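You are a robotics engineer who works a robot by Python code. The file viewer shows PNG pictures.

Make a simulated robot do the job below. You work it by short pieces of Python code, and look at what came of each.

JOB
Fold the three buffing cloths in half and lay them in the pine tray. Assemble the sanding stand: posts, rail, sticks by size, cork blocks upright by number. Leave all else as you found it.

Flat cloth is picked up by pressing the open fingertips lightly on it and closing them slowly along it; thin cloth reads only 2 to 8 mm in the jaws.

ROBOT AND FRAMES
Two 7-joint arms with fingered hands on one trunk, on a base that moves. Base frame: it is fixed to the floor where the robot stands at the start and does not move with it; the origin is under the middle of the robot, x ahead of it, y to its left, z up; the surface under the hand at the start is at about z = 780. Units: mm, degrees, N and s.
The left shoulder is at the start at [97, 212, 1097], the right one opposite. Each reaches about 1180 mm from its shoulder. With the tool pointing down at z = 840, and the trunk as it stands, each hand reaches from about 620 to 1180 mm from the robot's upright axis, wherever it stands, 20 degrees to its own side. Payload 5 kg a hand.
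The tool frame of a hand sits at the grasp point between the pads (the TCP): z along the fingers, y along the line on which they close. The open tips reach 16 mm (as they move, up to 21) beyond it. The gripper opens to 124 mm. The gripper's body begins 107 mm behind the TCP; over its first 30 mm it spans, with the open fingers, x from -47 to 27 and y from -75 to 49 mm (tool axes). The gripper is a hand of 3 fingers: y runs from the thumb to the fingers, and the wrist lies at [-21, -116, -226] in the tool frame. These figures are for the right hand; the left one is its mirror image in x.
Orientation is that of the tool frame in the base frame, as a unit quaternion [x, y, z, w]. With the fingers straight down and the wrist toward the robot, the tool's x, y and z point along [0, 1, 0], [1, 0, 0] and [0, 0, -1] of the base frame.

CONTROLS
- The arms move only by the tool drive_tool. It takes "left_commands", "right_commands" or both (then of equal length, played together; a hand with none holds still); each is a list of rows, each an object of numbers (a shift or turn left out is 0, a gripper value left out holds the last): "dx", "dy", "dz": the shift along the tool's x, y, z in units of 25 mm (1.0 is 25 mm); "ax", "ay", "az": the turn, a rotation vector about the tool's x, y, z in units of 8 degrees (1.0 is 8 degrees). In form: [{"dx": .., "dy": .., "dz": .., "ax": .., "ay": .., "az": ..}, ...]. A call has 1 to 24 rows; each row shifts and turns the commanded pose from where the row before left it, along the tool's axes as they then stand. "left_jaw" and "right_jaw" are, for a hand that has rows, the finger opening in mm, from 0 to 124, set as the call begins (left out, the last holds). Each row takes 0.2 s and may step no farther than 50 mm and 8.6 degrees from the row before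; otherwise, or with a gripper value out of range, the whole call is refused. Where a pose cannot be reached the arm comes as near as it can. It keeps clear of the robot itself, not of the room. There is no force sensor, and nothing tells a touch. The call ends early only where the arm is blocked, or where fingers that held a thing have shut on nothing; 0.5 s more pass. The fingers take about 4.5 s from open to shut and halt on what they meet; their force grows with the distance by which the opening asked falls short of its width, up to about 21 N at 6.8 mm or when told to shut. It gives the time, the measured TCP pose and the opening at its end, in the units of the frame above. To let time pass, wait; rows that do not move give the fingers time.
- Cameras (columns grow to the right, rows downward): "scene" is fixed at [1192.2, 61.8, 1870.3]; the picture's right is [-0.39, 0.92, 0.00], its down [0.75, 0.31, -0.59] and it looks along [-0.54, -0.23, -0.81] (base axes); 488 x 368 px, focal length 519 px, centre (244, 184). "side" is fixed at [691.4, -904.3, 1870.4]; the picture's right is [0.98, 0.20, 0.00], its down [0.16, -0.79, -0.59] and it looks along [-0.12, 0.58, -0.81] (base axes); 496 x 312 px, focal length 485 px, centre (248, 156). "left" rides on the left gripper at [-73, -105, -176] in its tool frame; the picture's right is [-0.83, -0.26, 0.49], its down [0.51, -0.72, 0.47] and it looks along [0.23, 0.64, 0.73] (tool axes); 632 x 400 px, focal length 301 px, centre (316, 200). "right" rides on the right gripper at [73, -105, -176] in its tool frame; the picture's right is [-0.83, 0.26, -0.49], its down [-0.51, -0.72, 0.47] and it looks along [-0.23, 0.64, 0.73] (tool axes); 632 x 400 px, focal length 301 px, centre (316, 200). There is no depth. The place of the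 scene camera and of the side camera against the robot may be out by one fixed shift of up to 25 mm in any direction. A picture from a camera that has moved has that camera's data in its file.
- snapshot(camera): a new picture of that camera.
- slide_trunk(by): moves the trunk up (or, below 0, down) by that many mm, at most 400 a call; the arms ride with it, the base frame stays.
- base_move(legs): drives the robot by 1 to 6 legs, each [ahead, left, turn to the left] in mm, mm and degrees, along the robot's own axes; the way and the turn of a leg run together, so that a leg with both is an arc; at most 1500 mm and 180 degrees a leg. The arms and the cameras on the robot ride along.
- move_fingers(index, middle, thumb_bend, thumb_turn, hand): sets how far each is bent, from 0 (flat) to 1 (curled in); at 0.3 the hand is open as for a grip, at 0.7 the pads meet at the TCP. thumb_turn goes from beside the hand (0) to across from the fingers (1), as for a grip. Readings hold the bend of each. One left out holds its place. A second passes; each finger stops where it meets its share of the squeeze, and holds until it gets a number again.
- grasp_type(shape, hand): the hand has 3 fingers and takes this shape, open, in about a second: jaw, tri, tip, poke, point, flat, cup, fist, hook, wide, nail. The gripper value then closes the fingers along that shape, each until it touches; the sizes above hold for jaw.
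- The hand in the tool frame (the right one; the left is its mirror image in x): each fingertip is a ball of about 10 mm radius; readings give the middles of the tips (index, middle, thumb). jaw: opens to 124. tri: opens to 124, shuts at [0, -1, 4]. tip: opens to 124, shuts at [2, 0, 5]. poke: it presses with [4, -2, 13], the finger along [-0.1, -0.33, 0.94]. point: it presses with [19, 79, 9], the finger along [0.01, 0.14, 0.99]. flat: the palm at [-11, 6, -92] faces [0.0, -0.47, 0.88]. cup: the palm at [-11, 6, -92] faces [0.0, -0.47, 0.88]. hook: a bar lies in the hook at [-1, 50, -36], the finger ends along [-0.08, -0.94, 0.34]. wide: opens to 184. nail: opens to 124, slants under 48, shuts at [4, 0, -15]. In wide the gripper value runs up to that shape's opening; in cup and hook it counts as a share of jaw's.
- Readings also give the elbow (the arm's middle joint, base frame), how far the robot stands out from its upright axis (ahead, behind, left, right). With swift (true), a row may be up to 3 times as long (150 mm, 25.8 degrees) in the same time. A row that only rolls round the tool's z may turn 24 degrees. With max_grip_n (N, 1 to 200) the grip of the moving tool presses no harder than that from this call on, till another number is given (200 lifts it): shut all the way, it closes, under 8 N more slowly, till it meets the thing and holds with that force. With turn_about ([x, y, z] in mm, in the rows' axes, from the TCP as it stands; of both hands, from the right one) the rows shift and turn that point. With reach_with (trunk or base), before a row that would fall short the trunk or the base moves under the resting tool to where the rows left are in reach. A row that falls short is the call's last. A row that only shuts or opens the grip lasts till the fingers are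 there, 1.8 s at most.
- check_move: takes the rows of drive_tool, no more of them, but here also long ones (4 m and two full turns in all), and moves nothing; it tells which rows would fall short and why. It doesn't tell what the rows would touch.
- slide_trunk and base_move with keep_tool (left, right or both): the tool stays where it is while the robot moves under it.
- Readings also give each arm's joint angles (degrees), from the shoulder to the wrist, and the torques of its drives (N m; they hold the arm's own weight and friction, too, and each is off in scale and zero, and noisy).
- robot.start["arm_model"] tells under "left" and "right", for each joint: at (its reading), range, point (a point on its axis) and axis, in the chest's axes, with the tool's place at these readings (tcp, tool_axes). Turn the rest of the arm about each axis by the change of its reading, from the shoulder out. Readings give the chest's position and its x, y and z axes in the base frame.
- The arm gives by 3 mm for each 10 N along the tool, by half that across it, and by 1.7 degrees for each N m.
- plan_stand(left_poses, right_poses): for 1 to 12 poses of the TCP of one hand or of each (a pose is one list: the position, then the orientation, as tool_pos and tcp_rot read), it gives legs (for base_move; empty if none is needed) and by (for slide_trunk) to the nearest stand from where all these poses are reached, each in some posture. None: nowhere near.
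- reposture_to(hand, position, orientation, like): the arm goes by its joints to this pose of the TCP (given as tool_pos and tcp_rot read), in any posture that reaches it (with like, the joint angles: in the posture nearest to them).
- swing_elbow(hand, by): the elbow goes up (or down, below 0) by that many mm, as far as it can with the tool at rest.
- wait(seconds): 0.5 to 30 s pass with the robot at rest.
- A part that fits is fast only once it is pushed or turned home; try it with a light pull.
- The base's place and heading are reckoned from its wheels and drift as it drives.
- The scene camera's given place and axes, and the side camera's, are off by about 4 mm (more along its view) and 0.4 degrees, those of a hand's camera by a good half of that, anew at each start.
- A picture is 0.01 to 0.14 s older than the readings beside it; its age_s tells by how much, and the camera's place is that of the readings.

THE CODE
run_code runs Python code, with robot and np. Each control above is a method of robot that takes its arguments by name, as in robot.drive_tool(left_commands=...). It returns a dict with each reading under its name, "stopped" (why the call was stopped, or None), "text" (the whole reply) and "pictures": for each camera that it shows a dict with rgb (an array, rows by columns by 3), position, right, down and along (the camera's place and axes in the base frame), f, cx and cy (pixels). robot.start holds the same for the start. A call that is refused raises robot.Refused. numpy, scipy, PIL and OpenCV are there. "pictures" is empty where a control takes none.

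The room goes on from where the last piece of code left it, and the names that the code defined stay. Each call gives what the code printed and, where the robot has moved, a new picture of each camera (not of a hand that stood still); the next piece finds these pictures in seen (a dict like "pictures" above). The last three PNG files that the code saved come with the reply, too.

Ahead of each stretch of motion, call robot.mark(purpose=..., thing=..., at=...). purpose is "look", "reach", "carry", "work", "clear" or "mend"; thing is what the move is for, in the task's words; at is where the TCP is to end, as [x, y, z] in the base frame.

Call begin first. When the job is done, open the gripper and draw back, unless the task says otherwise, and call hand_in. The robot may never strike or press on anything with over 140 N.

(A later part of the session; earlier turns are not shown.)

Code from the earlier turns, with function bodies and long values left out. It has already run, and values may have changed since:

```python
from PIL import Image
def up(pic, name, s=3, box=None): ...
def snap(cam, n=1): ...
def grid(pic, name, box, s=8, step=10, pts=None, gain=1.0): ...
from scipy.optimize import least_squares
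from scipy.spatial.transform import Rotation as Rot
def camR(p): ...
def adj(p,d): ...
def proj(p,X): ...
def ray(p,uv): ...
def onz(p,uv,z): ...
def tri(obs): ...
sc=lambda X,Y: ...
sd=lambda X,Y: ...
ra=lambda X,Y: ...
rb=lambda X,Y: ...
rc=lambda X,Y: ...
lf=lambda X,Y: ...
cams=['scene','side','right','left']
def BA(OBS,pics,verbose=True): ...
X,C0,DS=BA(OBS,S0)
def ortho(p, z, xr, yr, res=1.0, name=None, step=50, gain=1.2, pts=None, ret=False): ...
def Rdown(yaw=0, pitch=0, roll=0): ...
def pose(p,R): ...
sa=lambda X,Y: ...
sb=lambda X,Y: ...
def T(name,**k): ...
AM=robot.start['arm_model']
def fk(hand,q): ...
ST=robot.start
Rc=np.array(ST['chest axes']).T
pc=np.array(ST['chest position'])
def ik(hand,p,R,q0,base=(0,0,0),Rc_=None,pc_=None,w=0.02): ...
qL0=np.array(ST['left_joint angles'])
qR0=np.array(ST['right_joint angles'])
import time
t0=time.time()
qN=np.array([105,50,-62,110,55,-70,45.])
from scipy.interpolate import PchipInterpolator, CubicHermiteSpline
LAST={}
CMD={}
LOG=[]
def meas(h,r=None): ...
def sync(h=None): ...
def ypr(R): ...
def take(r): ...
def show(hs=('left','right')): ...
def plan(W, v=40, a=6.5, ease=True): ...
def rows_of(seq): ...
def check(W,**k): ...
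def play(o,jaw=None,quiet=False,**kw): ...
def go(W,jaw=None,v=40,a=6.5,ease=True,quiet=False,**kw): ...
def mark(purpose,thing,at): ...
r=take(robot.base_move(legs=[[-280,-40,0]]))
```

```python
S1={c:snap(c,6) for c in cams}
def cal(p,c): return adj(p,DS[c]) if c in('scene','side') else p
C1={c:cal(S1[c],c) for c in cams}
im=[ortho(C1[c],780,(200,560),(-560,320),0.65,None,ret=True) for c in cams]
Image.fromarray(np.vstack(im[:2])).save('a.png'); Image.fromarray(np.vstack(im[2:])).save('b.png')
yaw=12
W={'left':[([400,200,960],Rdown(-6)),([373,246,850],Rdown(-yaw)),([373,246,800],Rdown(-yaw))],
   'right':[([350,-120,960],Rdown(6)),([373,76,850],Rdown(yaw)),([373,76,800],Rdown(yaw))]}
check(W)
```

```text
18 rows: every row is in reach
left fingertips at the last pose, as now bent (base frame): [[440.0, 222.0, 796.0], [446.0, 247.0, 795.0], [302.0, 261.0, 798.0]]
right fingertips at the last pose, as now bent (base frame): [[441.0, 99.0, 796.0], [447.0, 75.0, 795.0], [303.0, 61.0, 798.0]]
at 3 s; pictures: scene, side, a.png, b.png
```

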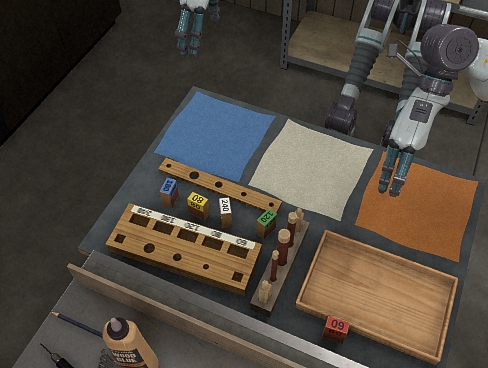

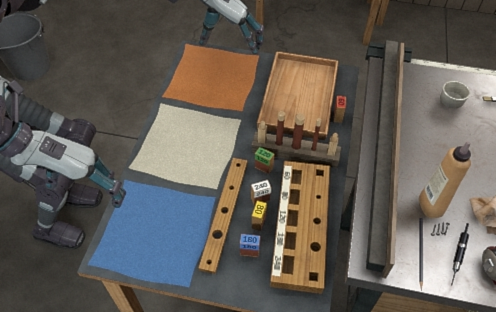

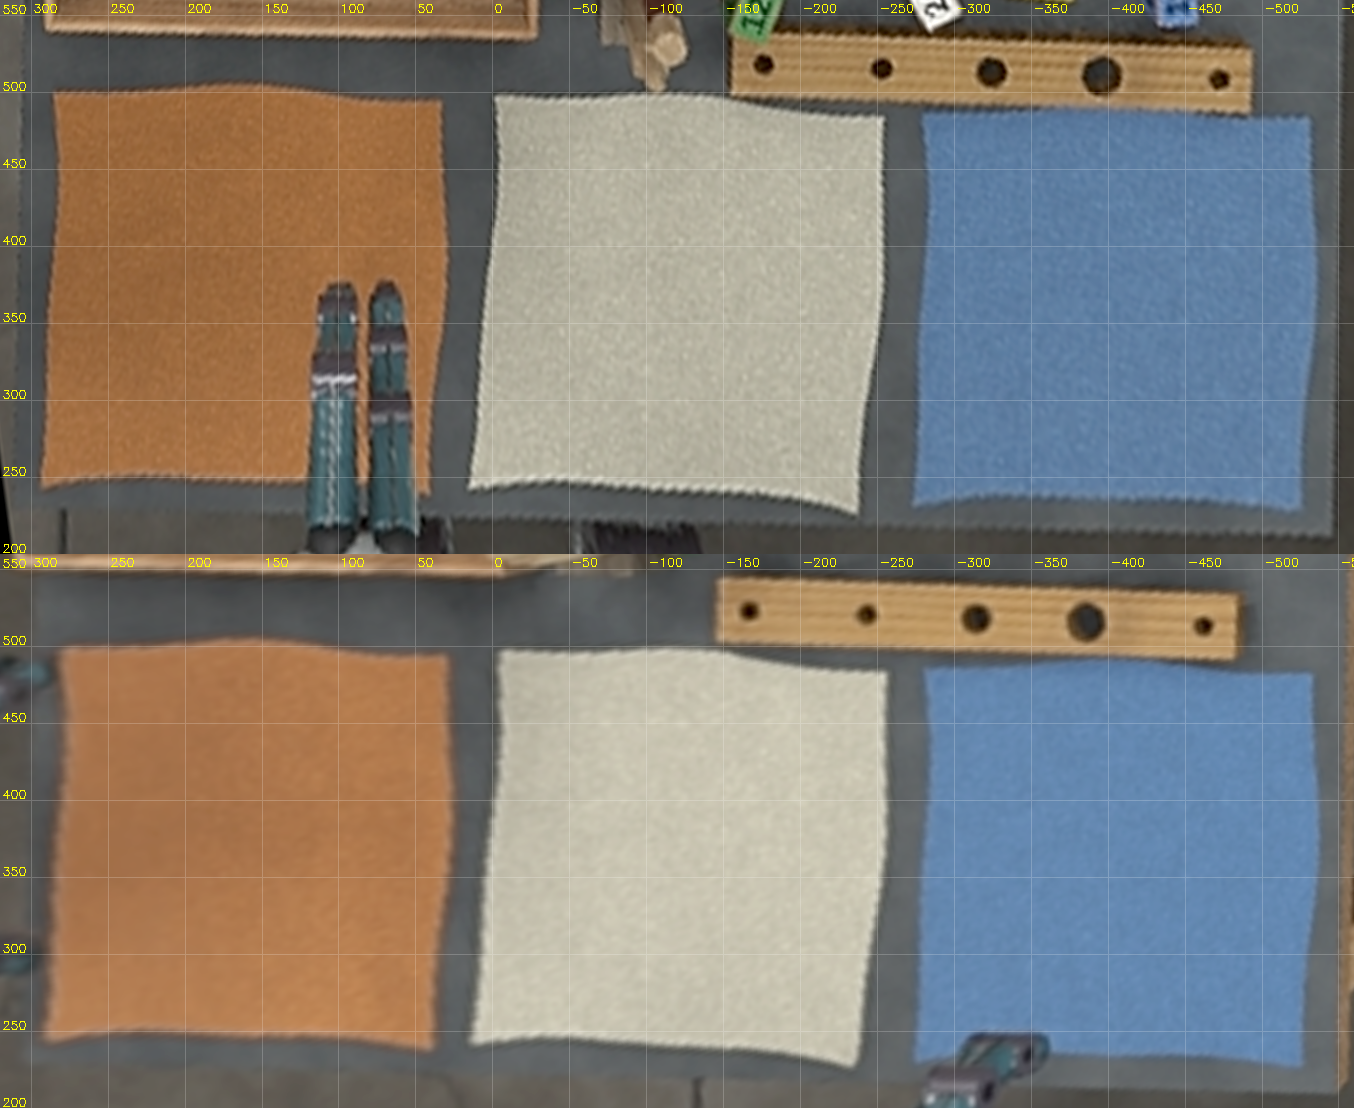

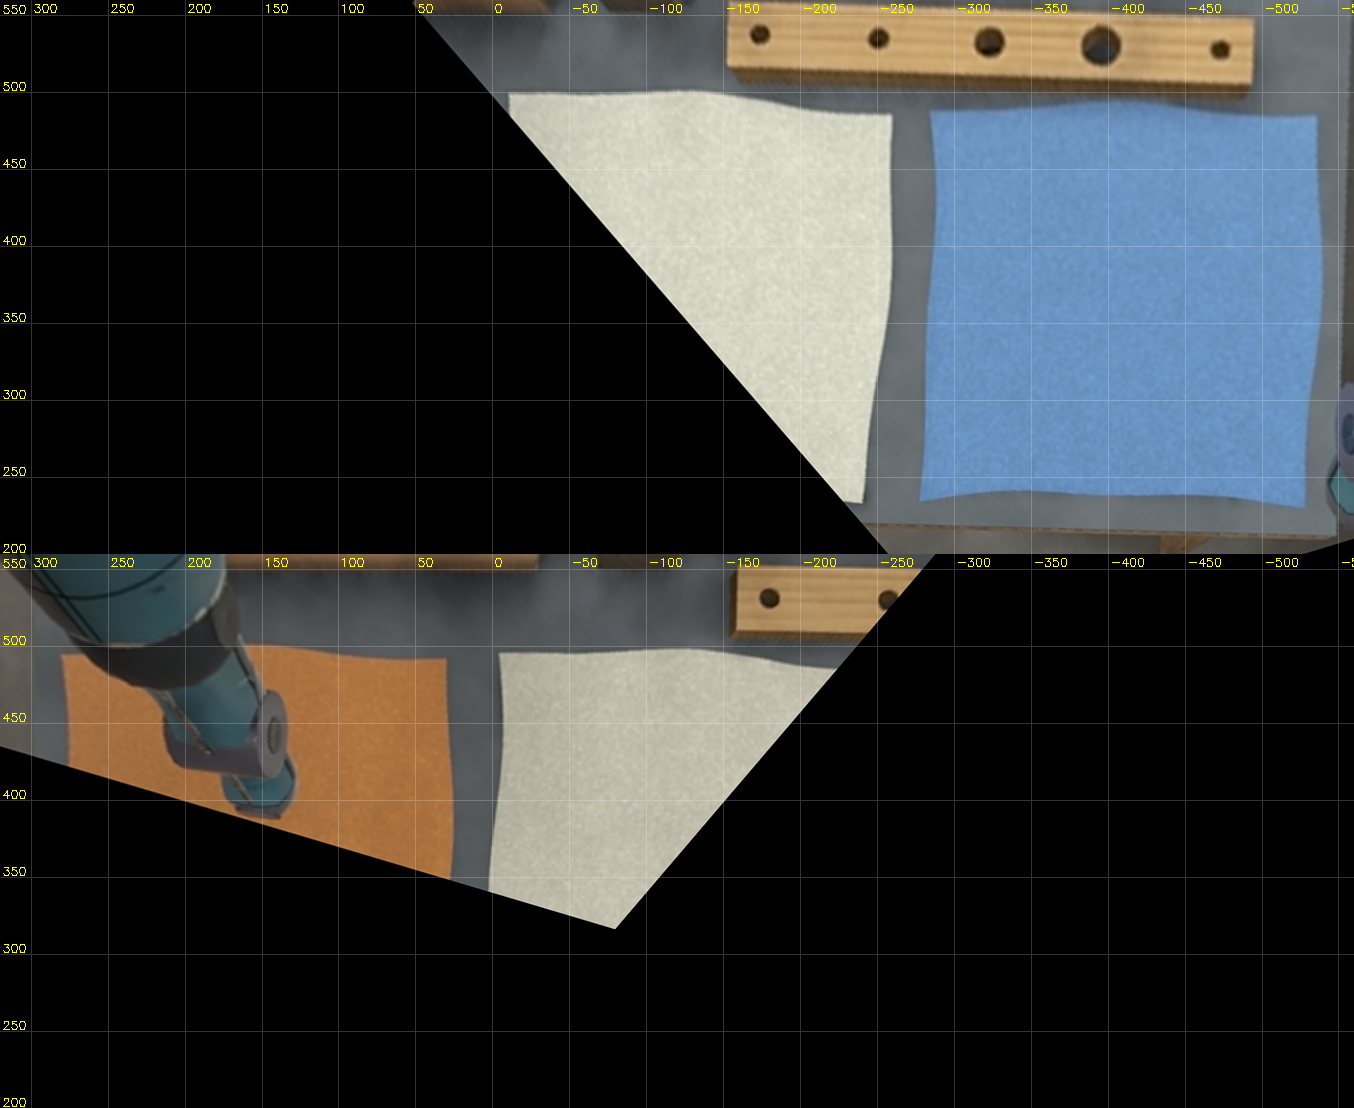

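```python
YW=12
def two(x,y,z,pitch=0,half=85,rot=0,v=None,yaw=None):
    yaw=YW if yaw is None else yaw
    s,c=np.sin(np.radians(rot)),np.cos(np.radians(rot))
    L=([x-half*s,y+half*c,z],Rdown(rot-yaw,pitch)); R=([x+half*s,y-half*c,z],Rdown(rot+yaw,pitch))
    if v: L+=(v,); R+=(v,)
    return L,R
def W2(lst): return {'left':[a[0] for a in lst],'right':[a[1] for a in lst]}
first=(([400,205,955],Rdown(-7)),([345,-110,950],Rdown(7)))
check(W2([first,two(372,157,860,rot=-1.3),two(372,157,800),two(372,157,950),two(725,125,940),two(610,125,815,30),two(600,125,900,20)]))
check(W2([first,two(372,157,860,rot=-1.3),two(372,157,800),two(372,157,950),two(725,125,940),two(610,125,815,30),two(600,125,900,20),two(368,-124,860),two(368,-124,800),two(368,-124,950),two(360,-404,950),two(360,-404,800)]))
mark('reach','orange buffing cloth',[372,157,801])
r=go(W2([first,two(372,157,860,rot=-1.3),two(372,157,812,rot=-1.3,v=25)]),jaw=50)
```

```text
45 rows: every row is in reach
left fingertips at the last pose, as now bent (base frame): [[664.0, 187.0, 921.0], [671.0, 211.0, 921.0], [534.0, 224.0, 874.0]]
right fingertips at the last pose, as now bent (base frame): [[665.0, 62.0, 920.0], [671.0, 38.0, 920.0], [534.0, 26.0, 874.0]]
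75 rows: every row is in reach
left fingertips at the last pose, as now bent (base frame): [[428.0, -342.0, 796.0], [434.0, -318.0, 795.0], [290.0, -304.0, 798.0]]
right fingertips at the last pose, as now bent (base frame): [[427.0, -466.0, 796.0], [433.0, -490.0, 795.0], [289.0, -504.0, 798.0]]
t 9.9 stopped None base [-277.0, -39.9, 0.2] chest [-200.1, -39.3, 1108.9]
  left [373.4 241.7 812.5] ypr [-13.1  -0.1   0.2] err [-0.5 -0.3  0.5] w 49.9 tips [[-8.1, 34.8, 4.4], [15.2, 35.2, 4.6], [-0.7, -36.1, 4.1]] 
     q [95.7, 72.4, -64.7, 128.0, 55.7, -65.2, 45.1] tq [22.64, 10.81, 16.17, 1.82, -1.14, 1.1, -0.21] el [-28.0, 620.1, 1023.1] bend [0.54, 0.54, 0.54, 1.0]
  right [369.6  71.5 811.7] ypr [10.6 -0.1 -0.1] err [-0.5 -0.5 -0.3] w 49.9 tips [[8.2, 34.9, 4.8], [-14.6, 33.5, 4.6], [0.0, -36.2, 3.6]] 
     q [109.9, 23.8, -81.8, 119.3, 41.6, -92.9, 79.5] tq [35.37, 0.11, 22.72, 4.81, -1.52, 0.64, 0.08] el [254.1, -409.0, 979.9] bend [0.54, 0.54, 0.53, 1.0]
at 10 s; pictures: scene, right, left, side
```

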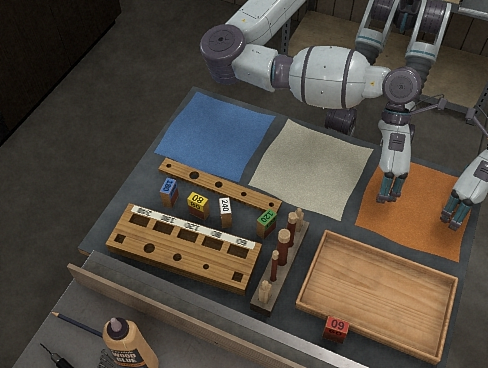

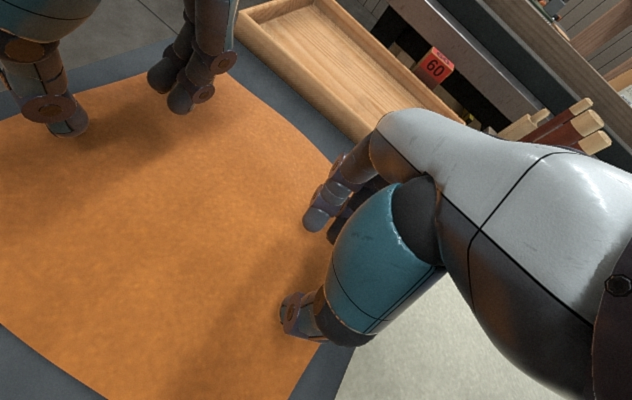

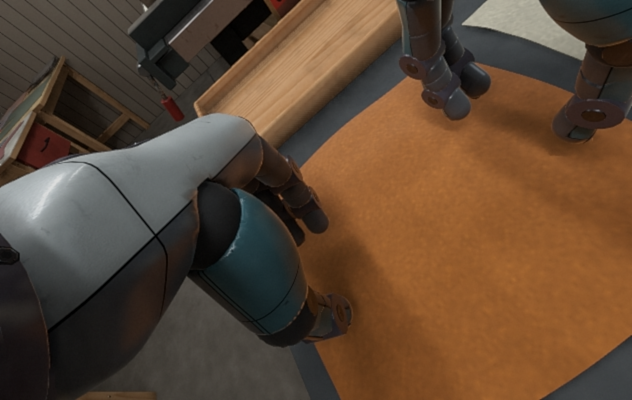

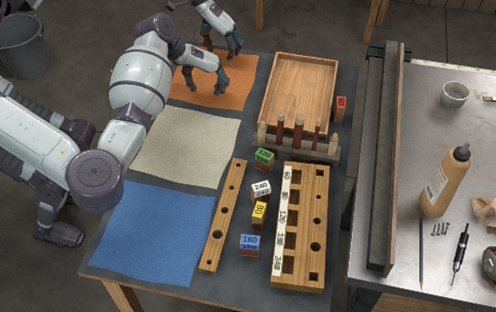

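```python
def jac(h,r):
    q=r[h+'_joint angles']; p,R,pts,axs=fk(h,q); Rw=np.array(r['chest axes']).T
    J=np.array([np.r_[Rw@np.cross(a,p-o)/1000,Rw@a] for o,a in zip(pts,axs)])
    return J  # 7x6
SIG=np.array([0.8,0.8,0.6,0.5,0.2,0.15,0.12])
def force(h,r0,r1=None):
    r1=LAST['r'] if r1 is None else r1
    dt=np.array(r1[h+'_joint torques'])-np.array(r0[h+'_joint torques']); J=jac(h,r1)[:,:3]
    return -np.linalg.lstsq(J/SIG[:,None],dt/SIG,rcond=None)[0]   # force on the hand, base frame
r0=LAST['r']
mark('work','orange buffing cloth',[372,157,794])
for z in (798,794.5):
    r=go(W2([two(372,157,z,rot=-1.3,v=10)]))
    F={h:force(h,r0) for h in('left','right')}; print(z,F)
    if max(f[2] for f in F.values())>5: break
```

```text
t 11.0 stopped None base [-277.1, -39.9, 0.2] chest [-200.1, -39.2, 1108.9]
  left [373.3 241.6 798.5] ypr [-13.1  -0.1   0.2] err [-0.6 -0.4  0.5] w 49.9 tips [[-8.1, 34.8, 4.4], [15.2, 35.2, 4.6], [-0.7, -36.1, 4.1]] 
     q [94.4, 72.3, -65.1, 127.8, 54.2, -64.1, 45.5] tq [22.7, 11.17, 16.16, 2.83, -1.21, 0.99, -0.3] el [-28.0, 619.0, 1018.8] bend [0.54, 0.54, 0.54, 1.0]
  right [370.   71.5 797.9] ypr [10.6 -0.1 -0.1] err [-0.1 -0.5 -0.1] w 49.9 tips [[8.2, 34.9, 4.8], [-14.6, 33.5, 4.6], [0.0, -36.2, 3.6]] 
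     q [109.5, 24.0, -83.1, 119.0, 40.5, -91.8, 80.0] tq [35.54, -0.14, 22.8, 5.2, -1.38, 0.49, 0.16] el [253.1, -410.8, 975.9] bend [0.54, 0.54, 0.53, 1.0]
798 {'left': array([ 1.5, -0.4, -1.2]), 'right': array([ 0.9,  0.6, -0.7])}
t 11.7 stopped None base [-277.1, -39.9, 0.2] chest [-201.1, -39.6, 1109.1]
  left [373.2 241.3 797.7] ypr [-13.1   0.1   0.2] err [-0.7 -0.7  3.2] w 49.9 tips [[-8.1, 34.8, 4.4], [15.2, 35.2, 4.6], [-0.7, -36.1, 4.1]] 
     q [95.1, 72.4, -66.2, 127.7, 53.9, -63.6, 45.8] tq [18.85, 11.0, 14.88, 2.56, -0.69, 0.38, -0.25] el [-28.1, 619.1, 1021.0] bend [0.54, 0.54, 0.54, 1.0]
  right [369.6  71.6 796.5] ypr [10.6  0.1 -0.1] err [-0.5 -0.4  2. ] w 50.2 tips [[7.9, 35.2, 5.0], [-14.6, 33.5, 4.6], [0.0, -36.2, 3.6]] 
     q [109.2, 24.0, -83.2, 119.0, 40.1, -91.6, 80.1] tq [33.89, 0.03, 20.29, 4.76, -1.06, 0.6, 0.07] el [251.9, -411.1, 974.0] bend [0.54, 0.54, 0.53, 1.0]
794.5 {'left': array([ 2.9, -0.7,  2.5]), 'right': array([ 0.5, -0.3,  3.6])}
at 12 s; pictures: scene, right, left, side
```

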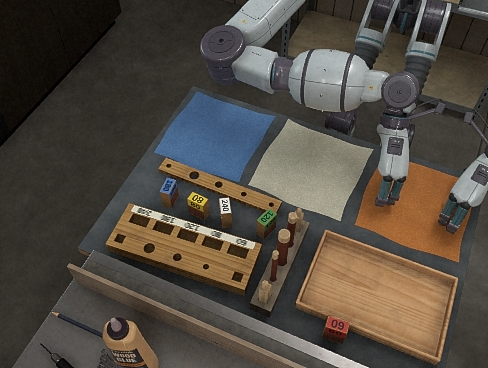

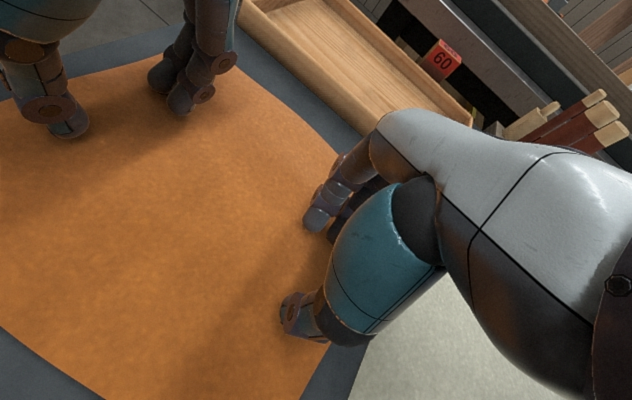

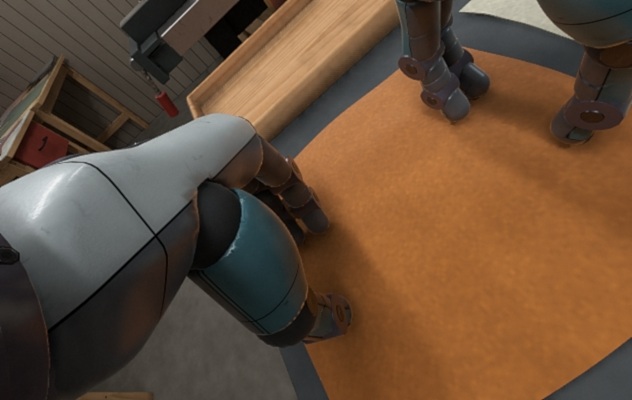

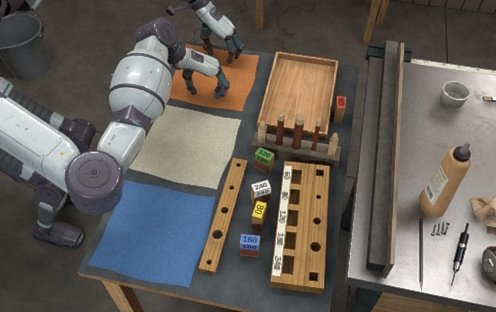

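```python
def pitchby(R,d): return R@Rot.from_euler('x',-d,degrees=True).as_matrix()
def hold(n,hs=('left','right'),to=None):
    o={}
    for h in hs:
        e=CMD[h] if to is None else to[h]
        o[h]=[CMD[h]]+[e]*n
    return o
to={'left':(CMD['left'][0]+[0,0,0.3],pitchby(CMD['left'][1],0.3)),'right':(CMD['right'][0]+[0,0,-0.5],pitchby(CMD['right'][1],1.0))}
r=play(hold(10,to=to),jaw=0)
print({h:force(h,r0) for h in('left','right')})
```

```text
t 14.1 stopped None base [-277.0, -39.9, 0.2] chest [-201.2, -39.6, 1109.0]
  left [373.9 240.8 798. ] ypr [-13.    0.8  -0.3] err [-0.  -1.2  3.2] w 20.6 tips [[-9.7, 9.5, 7.4], [14.2, 20.1, 5.3], [-0.3, -31.5, 3.2]] 
     q [94.9, 72.7, -66.2, 127.8, 53.6, -62.6, 46.2] tq [19.07, 12.51, 12.41, 3.79, -0.31, -0.15, -0.44] el [-30.9, 620.0, 1021.3] bend [0.66, 0.63, 0.57, 1.0]
  right [368.2  71.9 796.8] ypr [10.7  0.7  0.2] err [-1.9 -0.1  2.8] w 10.1 tips [[8.0, 27.2, 4.9], [-14.9, 3.8, 5.6], [-0.6, -20.3, 4.8]] 
     q [109.1, 24.1, -83.2, 119.5, 39.5, -91.4, 80.3] tq [33.0, 1.29, 19.56, 3.97, -1.69, 0.49, 0.14] el [251.1, -412.0, 972.8] bend [0.59, 0.71, 0.67, 1.0]
{'left': array([ 6.6, -1.7,  2.8]), 'right': array([-2.2, -0.5,  5.5])}
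at 14 s; pictures: scene, right, left, side
```

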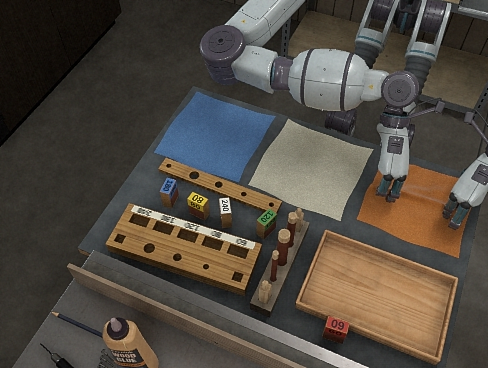

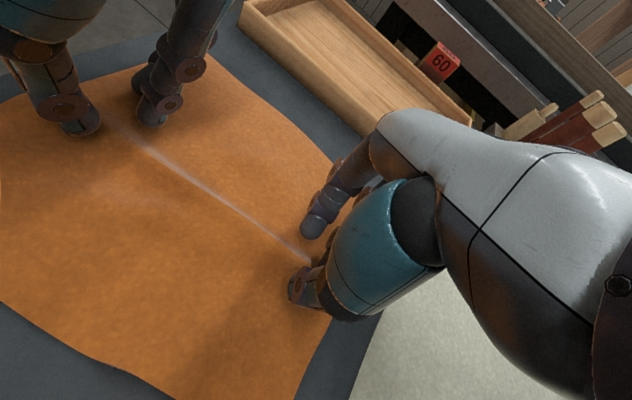

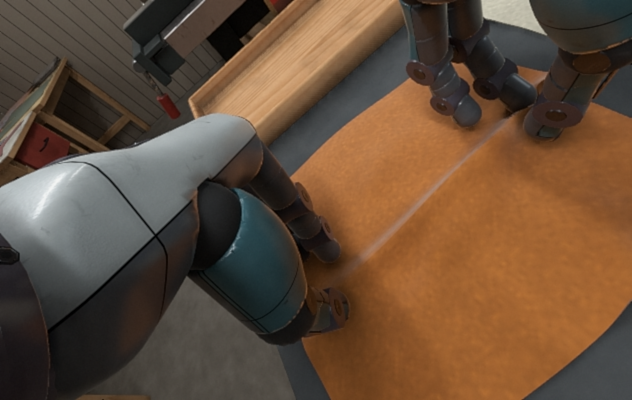

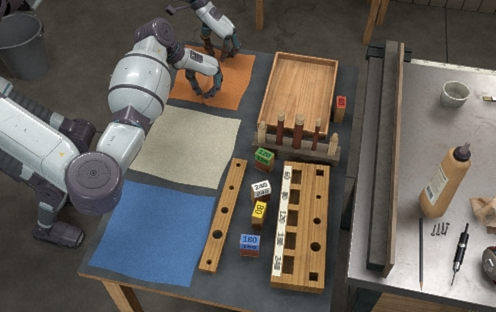

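```python
to={h:(CMD[h][0]+[0,0,2.2],CMD[h][1]) for h in('left','right')}
r=play(hold(6,to=to),jaw=0)
print({h:force(h,r0) for h in('left','right')})
grid(r['pictures']['left'],'a.png',(250,0,632,380),s=3,step=50,gain=1.5)
grid(r['pictures']['right'],'b.png',(0,0,382,380),s=3,step=50,gain=1.5)
```

```text
t 16.8 stopped None base [-277.1, -39.9, 0.2] chest [-200.7, -39.2, 1109.0]
  left [373.3 241.5 797.3] ypr [-13.1   0.4  -0.2] err [-0.6 -0.5  0.3] w 1.4 tips [[-4.9, -2.5, 2.6], [15.2, 2.0, 1.7], [1.8, -14.6, 1.6]] 
     q [95.0, 72.7, -66.2, 127.8, 53.9, -62.9, 46.0] tq [23.24, 11.17, 16.53, 2.86, -0.99, 0.9, -0.24] el [-29.8, 620.0, 1021.1] bend [0.71, 0.72, 0.65, 1.0]
  right [369.6  71.6 796.9] ypr [10.5  0.9  0.2] err [-0.5 -0.4  0.7] w 4.1 tips [[9.0, 15.0, 2.9], [-16.3, 0.5, 3.3], [2.5, -2.8, -0.2]] 
     q [109.1, 24.2, -83.2, 119.5, 39.2, -91.5, 80.4] tq [35.18, 0.68, 21.66, 5.11, -1.52, 0.47, 0.1] el [251.1, -412.0, 972.8] bend [0.69, 0.72, 0.71, 1.0]
{'left': array([ 2.5, -0.6, -2.3]), 'right': array([0.2, 0.6, 0.7])}
Traceback (most recent call last):
  File "code15", line 5, in <module>
    grid(r['pictures']['left'],'a.png',(250,0,632,380),s=3,step=50,gain=1.5)
         ~~~~~~~~~~~~~^^^^^^^^
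KeyError: 'left'
at 17 s; pictures: scene, right, left, side
```

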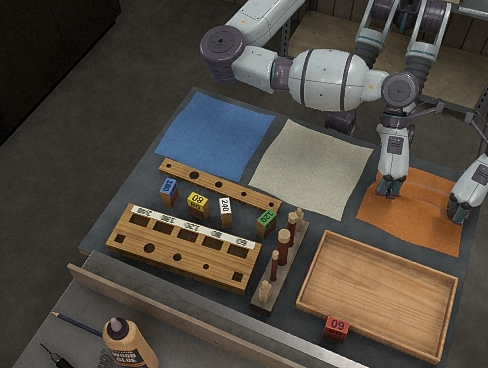

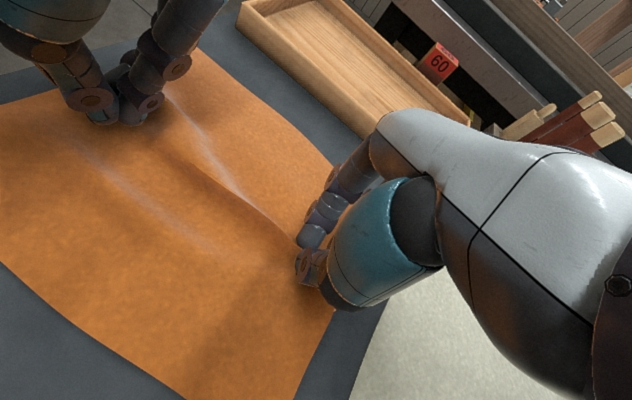

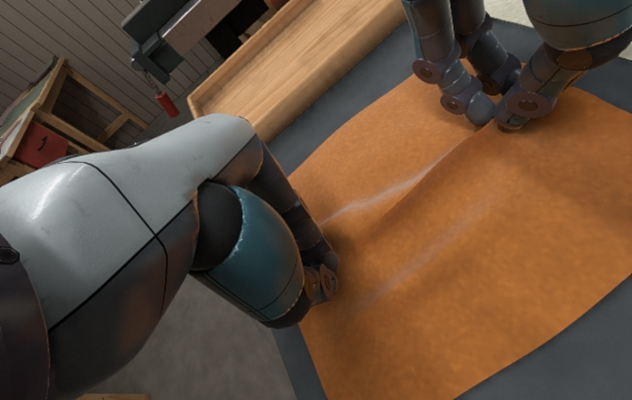

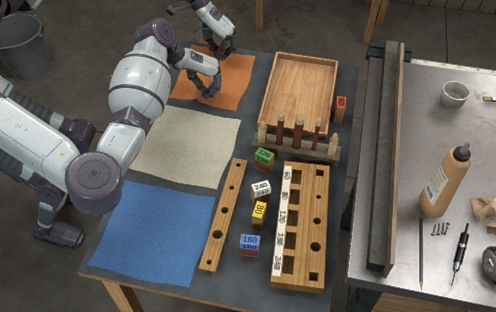

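```python
SL=snap('left',4); SR=snap('right',4)
grid(SL,'a.png',(400,20,600,200),s=6,step=20,gain=1.8)
grid(SR,'b.png',(30,20,230,200),s=6,step=20,gain=1.8)
im=[ortho(cal(snap(c,3),c),780,(200,560),(-20,320),0.5,None,ret=True) for c in ('scene','side')]
Image.fromarray(np.hstack(im)).save('c.png')
```

```text
at 17 s; pictures: a.png, b.png, c.png
```

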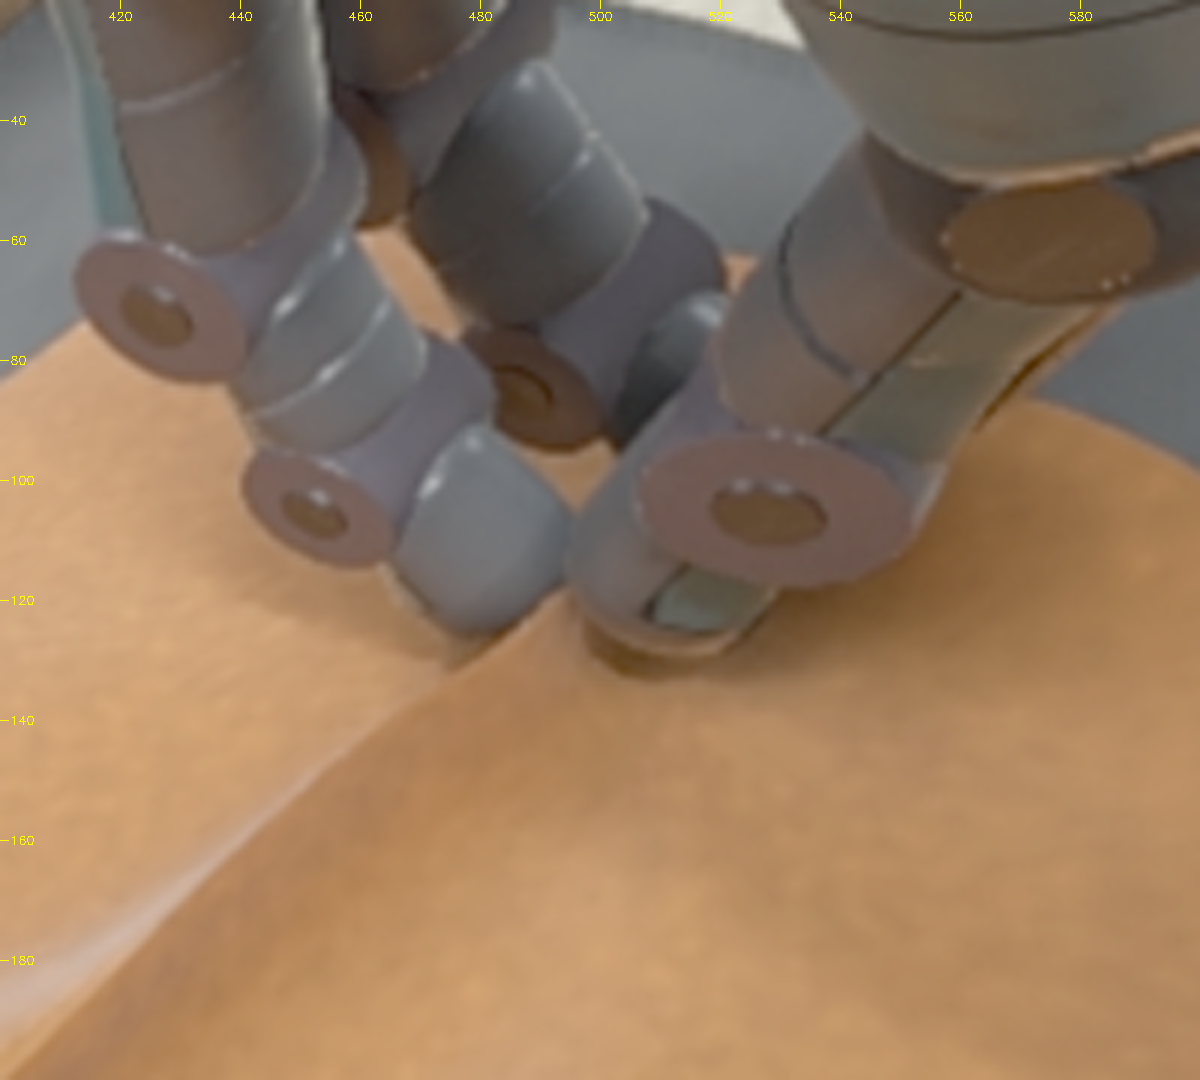

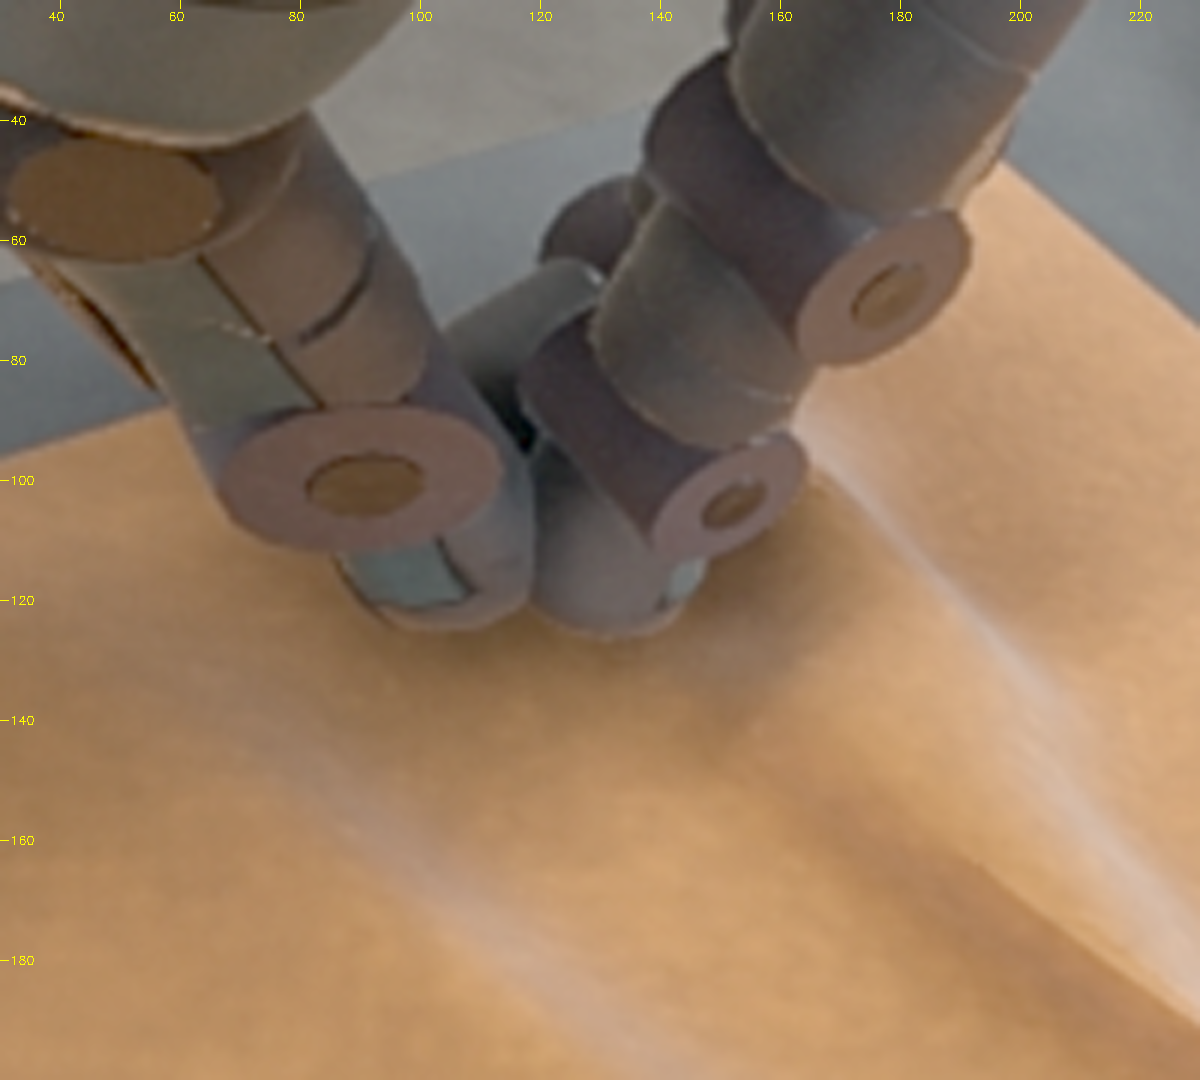

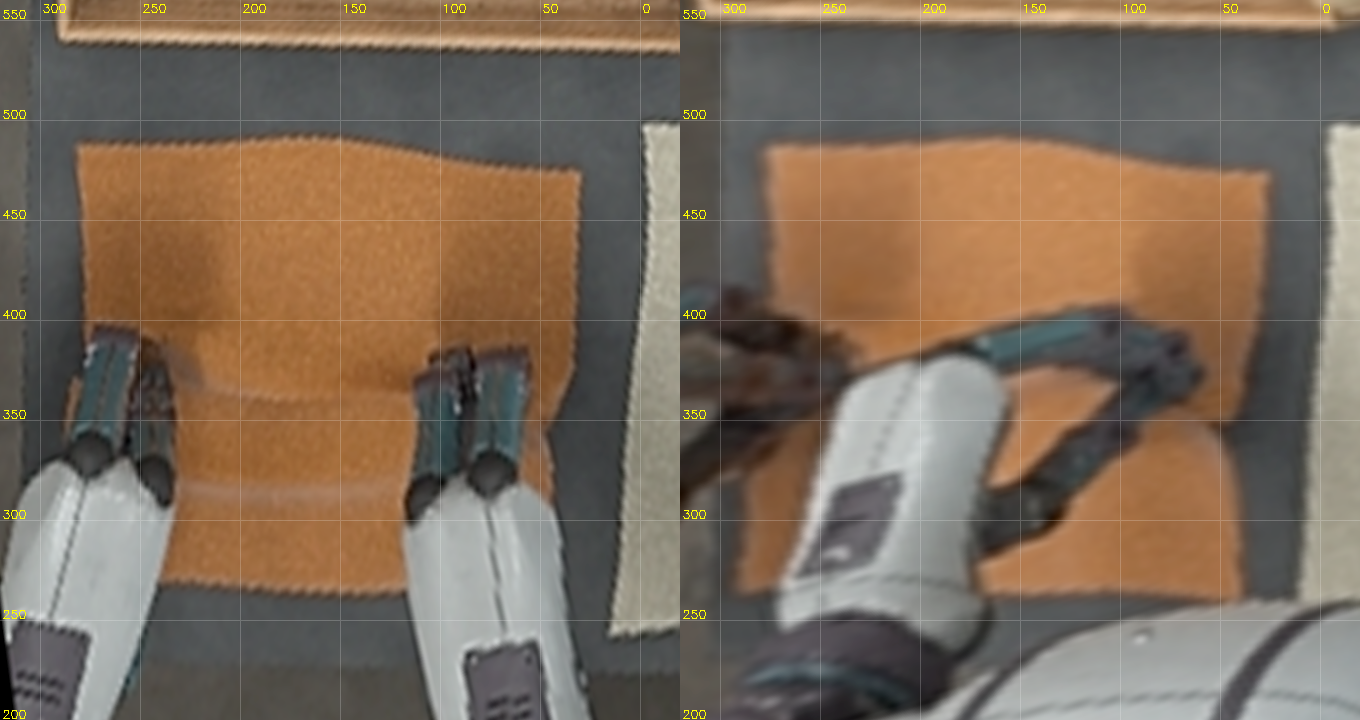

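```python
mark('mend','orange buffing cloth',[377,242,797])
r=go({'left':[([377,241,812],Rdown(-13.3,0.2))]},jaw=76,v=10)
SR=snap('right',3)
grid(SR,'b.png',(0,0,330,300),s=4,step=20,gain=1.8)
```

```text
t 17.8 stopped None base [-277.1, -39.9, 0.2] chest [-200.7, -39.2, 1109.0]
  left [376.1 240.4 812.4] ypr [-13.1   0.4  -0.2] err [-0.9 -0.6  0.4] w 73.4 tips [[-8.9, 46.8, 4.4], [16.0, 48.3, 4.7], [0.0, -48.8, 3.0]] 
     q [96.0, 72.4, -65.2, 127.8, 55.5, -64.3, 45.4] tq [23.38, 10.77, 16.17, 2.69, -1.06, 0.65, -0.22] el [-27.0, 620.1, 1024.2] bend [0.45, 0.45, 0.48, 1.0]
at 18 s; pictures: scene, left, side, b.png
```

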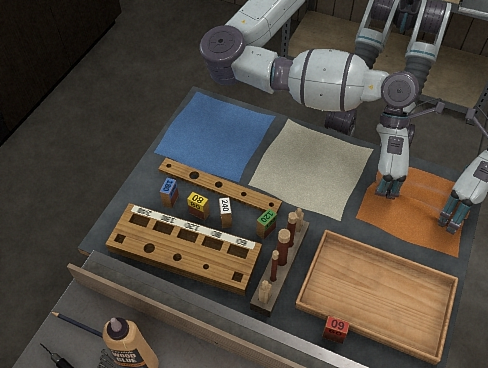

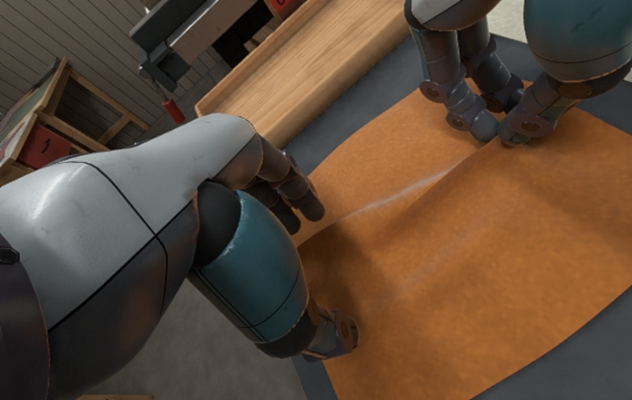

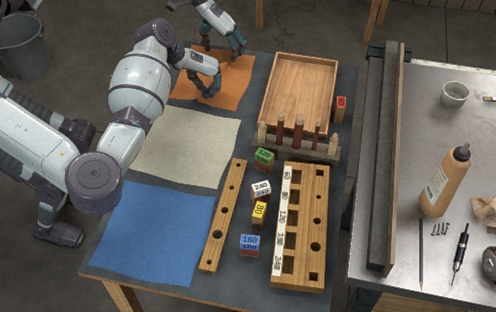

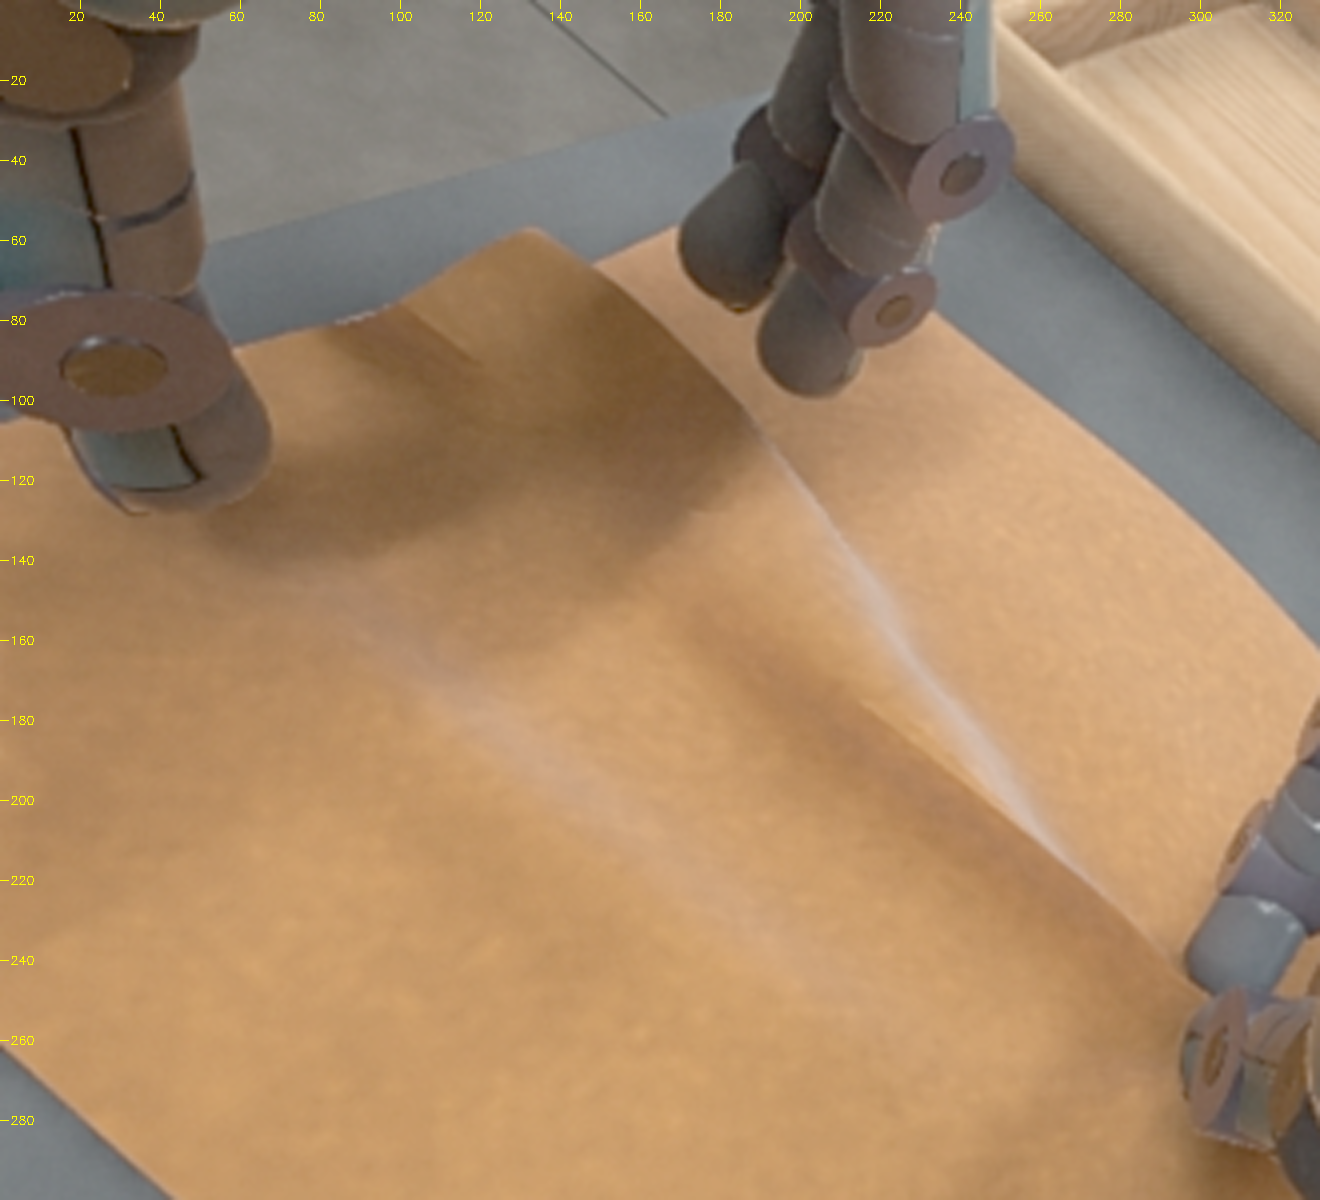

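```python
r=go({'left':[([377,241,795.9],Rdown(-13.3,0.8))]},v=10)
print(force('left',r0))
p,R=CMD['left']
seq=[CMD['left']]+[(p+[0,0,dz],pitchby(R,dp)) for dz,dp in zip(np.interp(range(16),[0,5,10,15],[0,0.3,0.2,-0.8]),np.interp(range(16),[0,5,15],[0,-0.4,-0.4]))]
r=play({'left':seq},jaw=0)
print(force('left',r0))
SR=snap('right',3)
grid(SR,'b.png',(0,0,330,300),s=4,step=20,gain=1.8)
```

```text
t 18.8 stopped None base [-277.1, -39.9, 0.2] chest [-201.0, -39.3, 1109.0]
  left [376.  240.7 797.6] ypr [-13.1   0.6   0.1] err [-1.  -0.3  1.7] w 75.7 tips [[-7.7, 46.9, 4.7], [16.0, 48.3, 4.7], [0.0, -48.8, 3.0]] 
     q [94.6, 72.3, -65.7, 127.7, 53.4, -63.2, 46.0] tq [22.03, 11.49, 13.97, 1.6, -0.89, 0.71, -0.43] el [-29.0, 619.3, 1019.1] bend [0.46, 0.46, 0.46, 1.0]
[ 0.9 -0.7  2.4]
t 25.2 stopped None base [-277.1, -39.9, 0.2] chest [-200.9, -39.4, 1109.0]
  left [376.6 239.8 797.6] ypr [-13.1   0.5  -0.1] err [-0.4 -1.2  2.5] w 0.3 tips [[-7.6, -0.1, 3.4], [15.4, -0.3, 2.9], [-0.9, -18.0, 1.0]] 
     q [94.6, 72.2, -65.6, 127.4, 53.8, -63.1, 45.7] tq [21.16, 11.5, 13.08, 3.47, -0.74, 0.02, -0.33] el [-28.0, 618.9, 1018.8] bend [0.71, 0.72, 0.62, 1.0]
[ 5.  -1.6  1.6]
at 25 s; pictures: scene, left, side, b.png
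```

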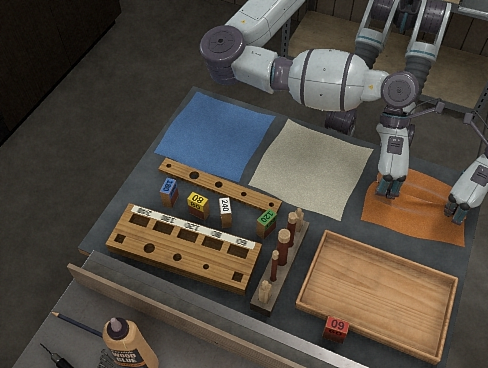

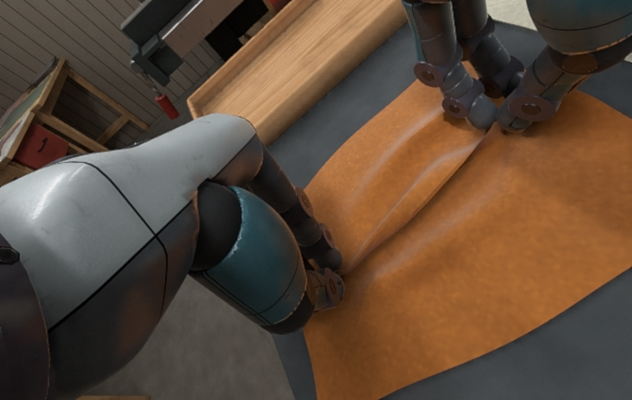

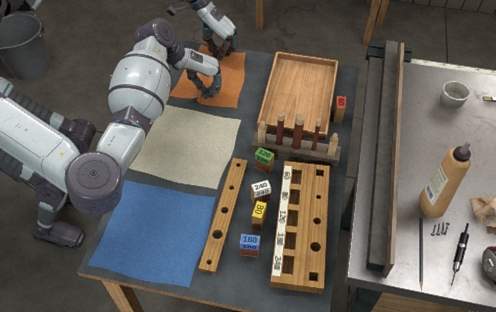

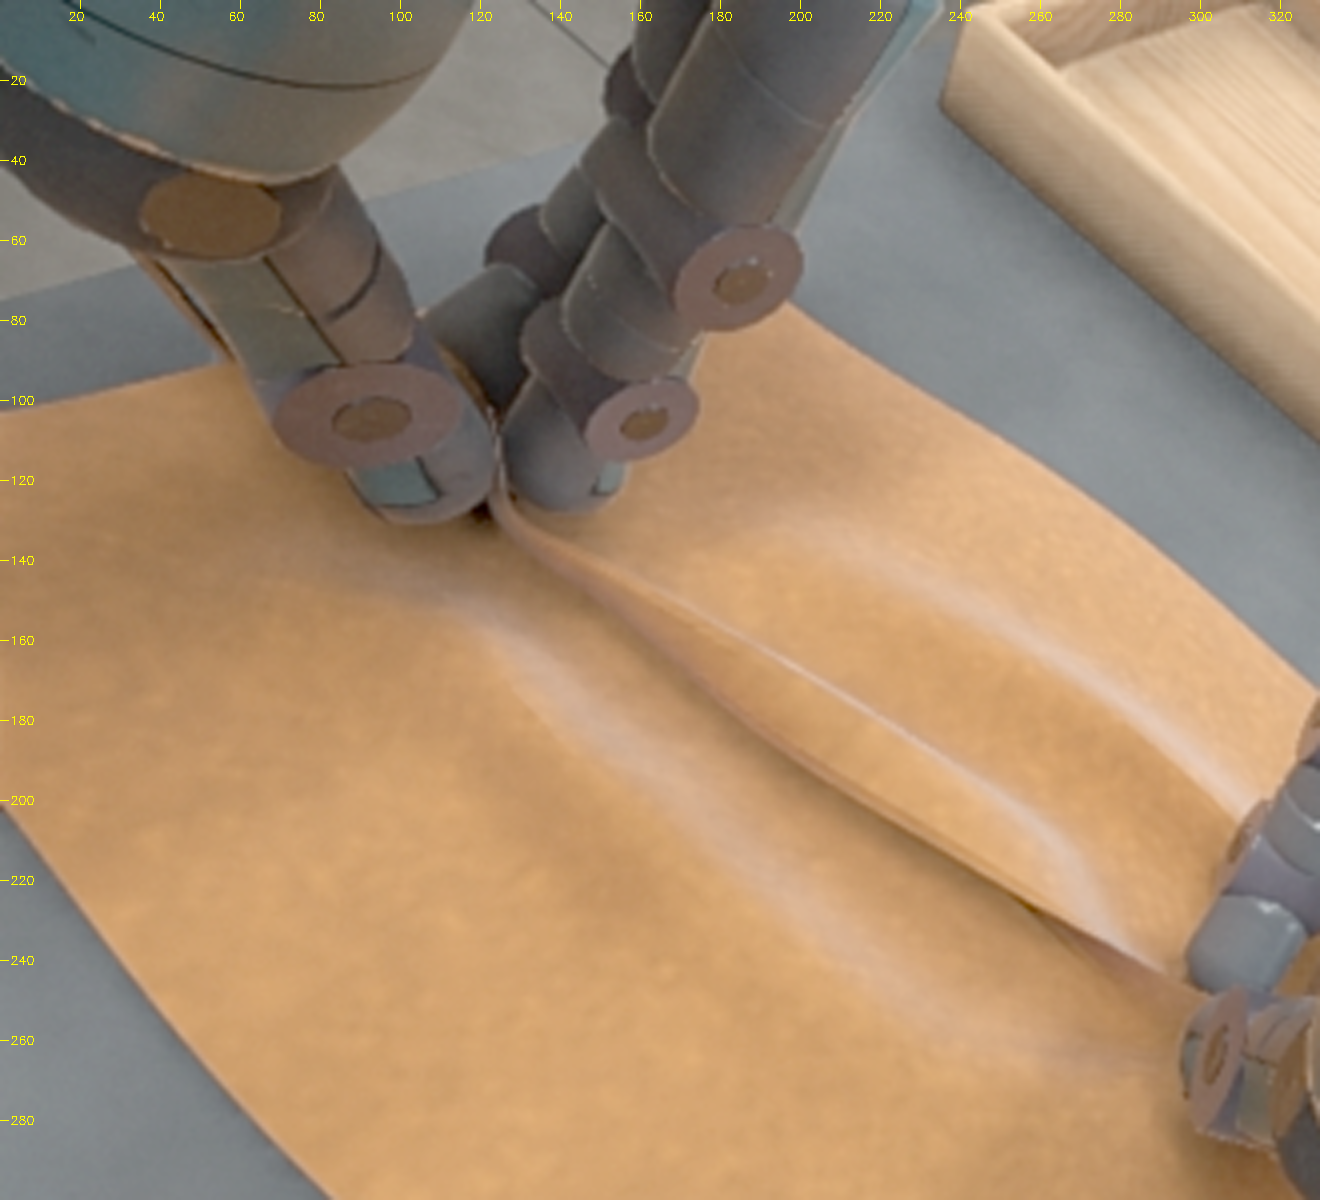

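```python
mark('work','orange buffing cloth',[385,157,945])
r=go(W2([two(374,156.5,830,rot=-1.5,v=12),two(385,156.5,945,rot=-1,v=22)]))
grid(snap('scene',3),'a.png',(320,100,488,290),s=6,step=20,gain=1.5)
grid(snap('side',3),'b.png',(130,0,300,130),s=7,step=20,gain=1.3)
```

```text
t 28.0 stopped None base [-277.1, -39.9, 0.2] chest [-200.5, -39.2, 1109.0]
  left [385.2 240.9 945.4] ypr [-13.1   0.2   0.1] err [-1.3 -0.6  0.4] w 0.3 tips [[-7.6, -0.1, 3.4], [15.1, -1.9, 3.6], [-0.9, -18.0, 1.0]] 
     q [108.0, 70.4, -59.4, 126.2, 69.2, -76.3, 41.0] tq [25.98, 6.68, 16.45, -0.23, -1.04, 0.97, -0.38] el [-1.1, 614.2, 1057.0] bend [0.71, 0.73, 0.62, 1.0]
  right [383.6  71.3 945.2] ypr [10.9 -0.1  0.1] err [ 0.1 -0.2  0.2] w 4.1 tips [[9.0, 15.0, 2.9], [-16.3, 0.5, 3.3], [2.5, -2.8, -0.2]] 
     q [118.9, 22.4, -73.4, 117.4, 53.8, -98.3, 75.7] tq [36.74, 0.54, 22.01, 2.53, -1.55, 0.63, 0.2] el [271.0, -399.1, 1054.0] bend [0.69, 0.72, 0.71, 1.0]
at 29 s; pictures: scene, right, left, side, a.png, b.png
```

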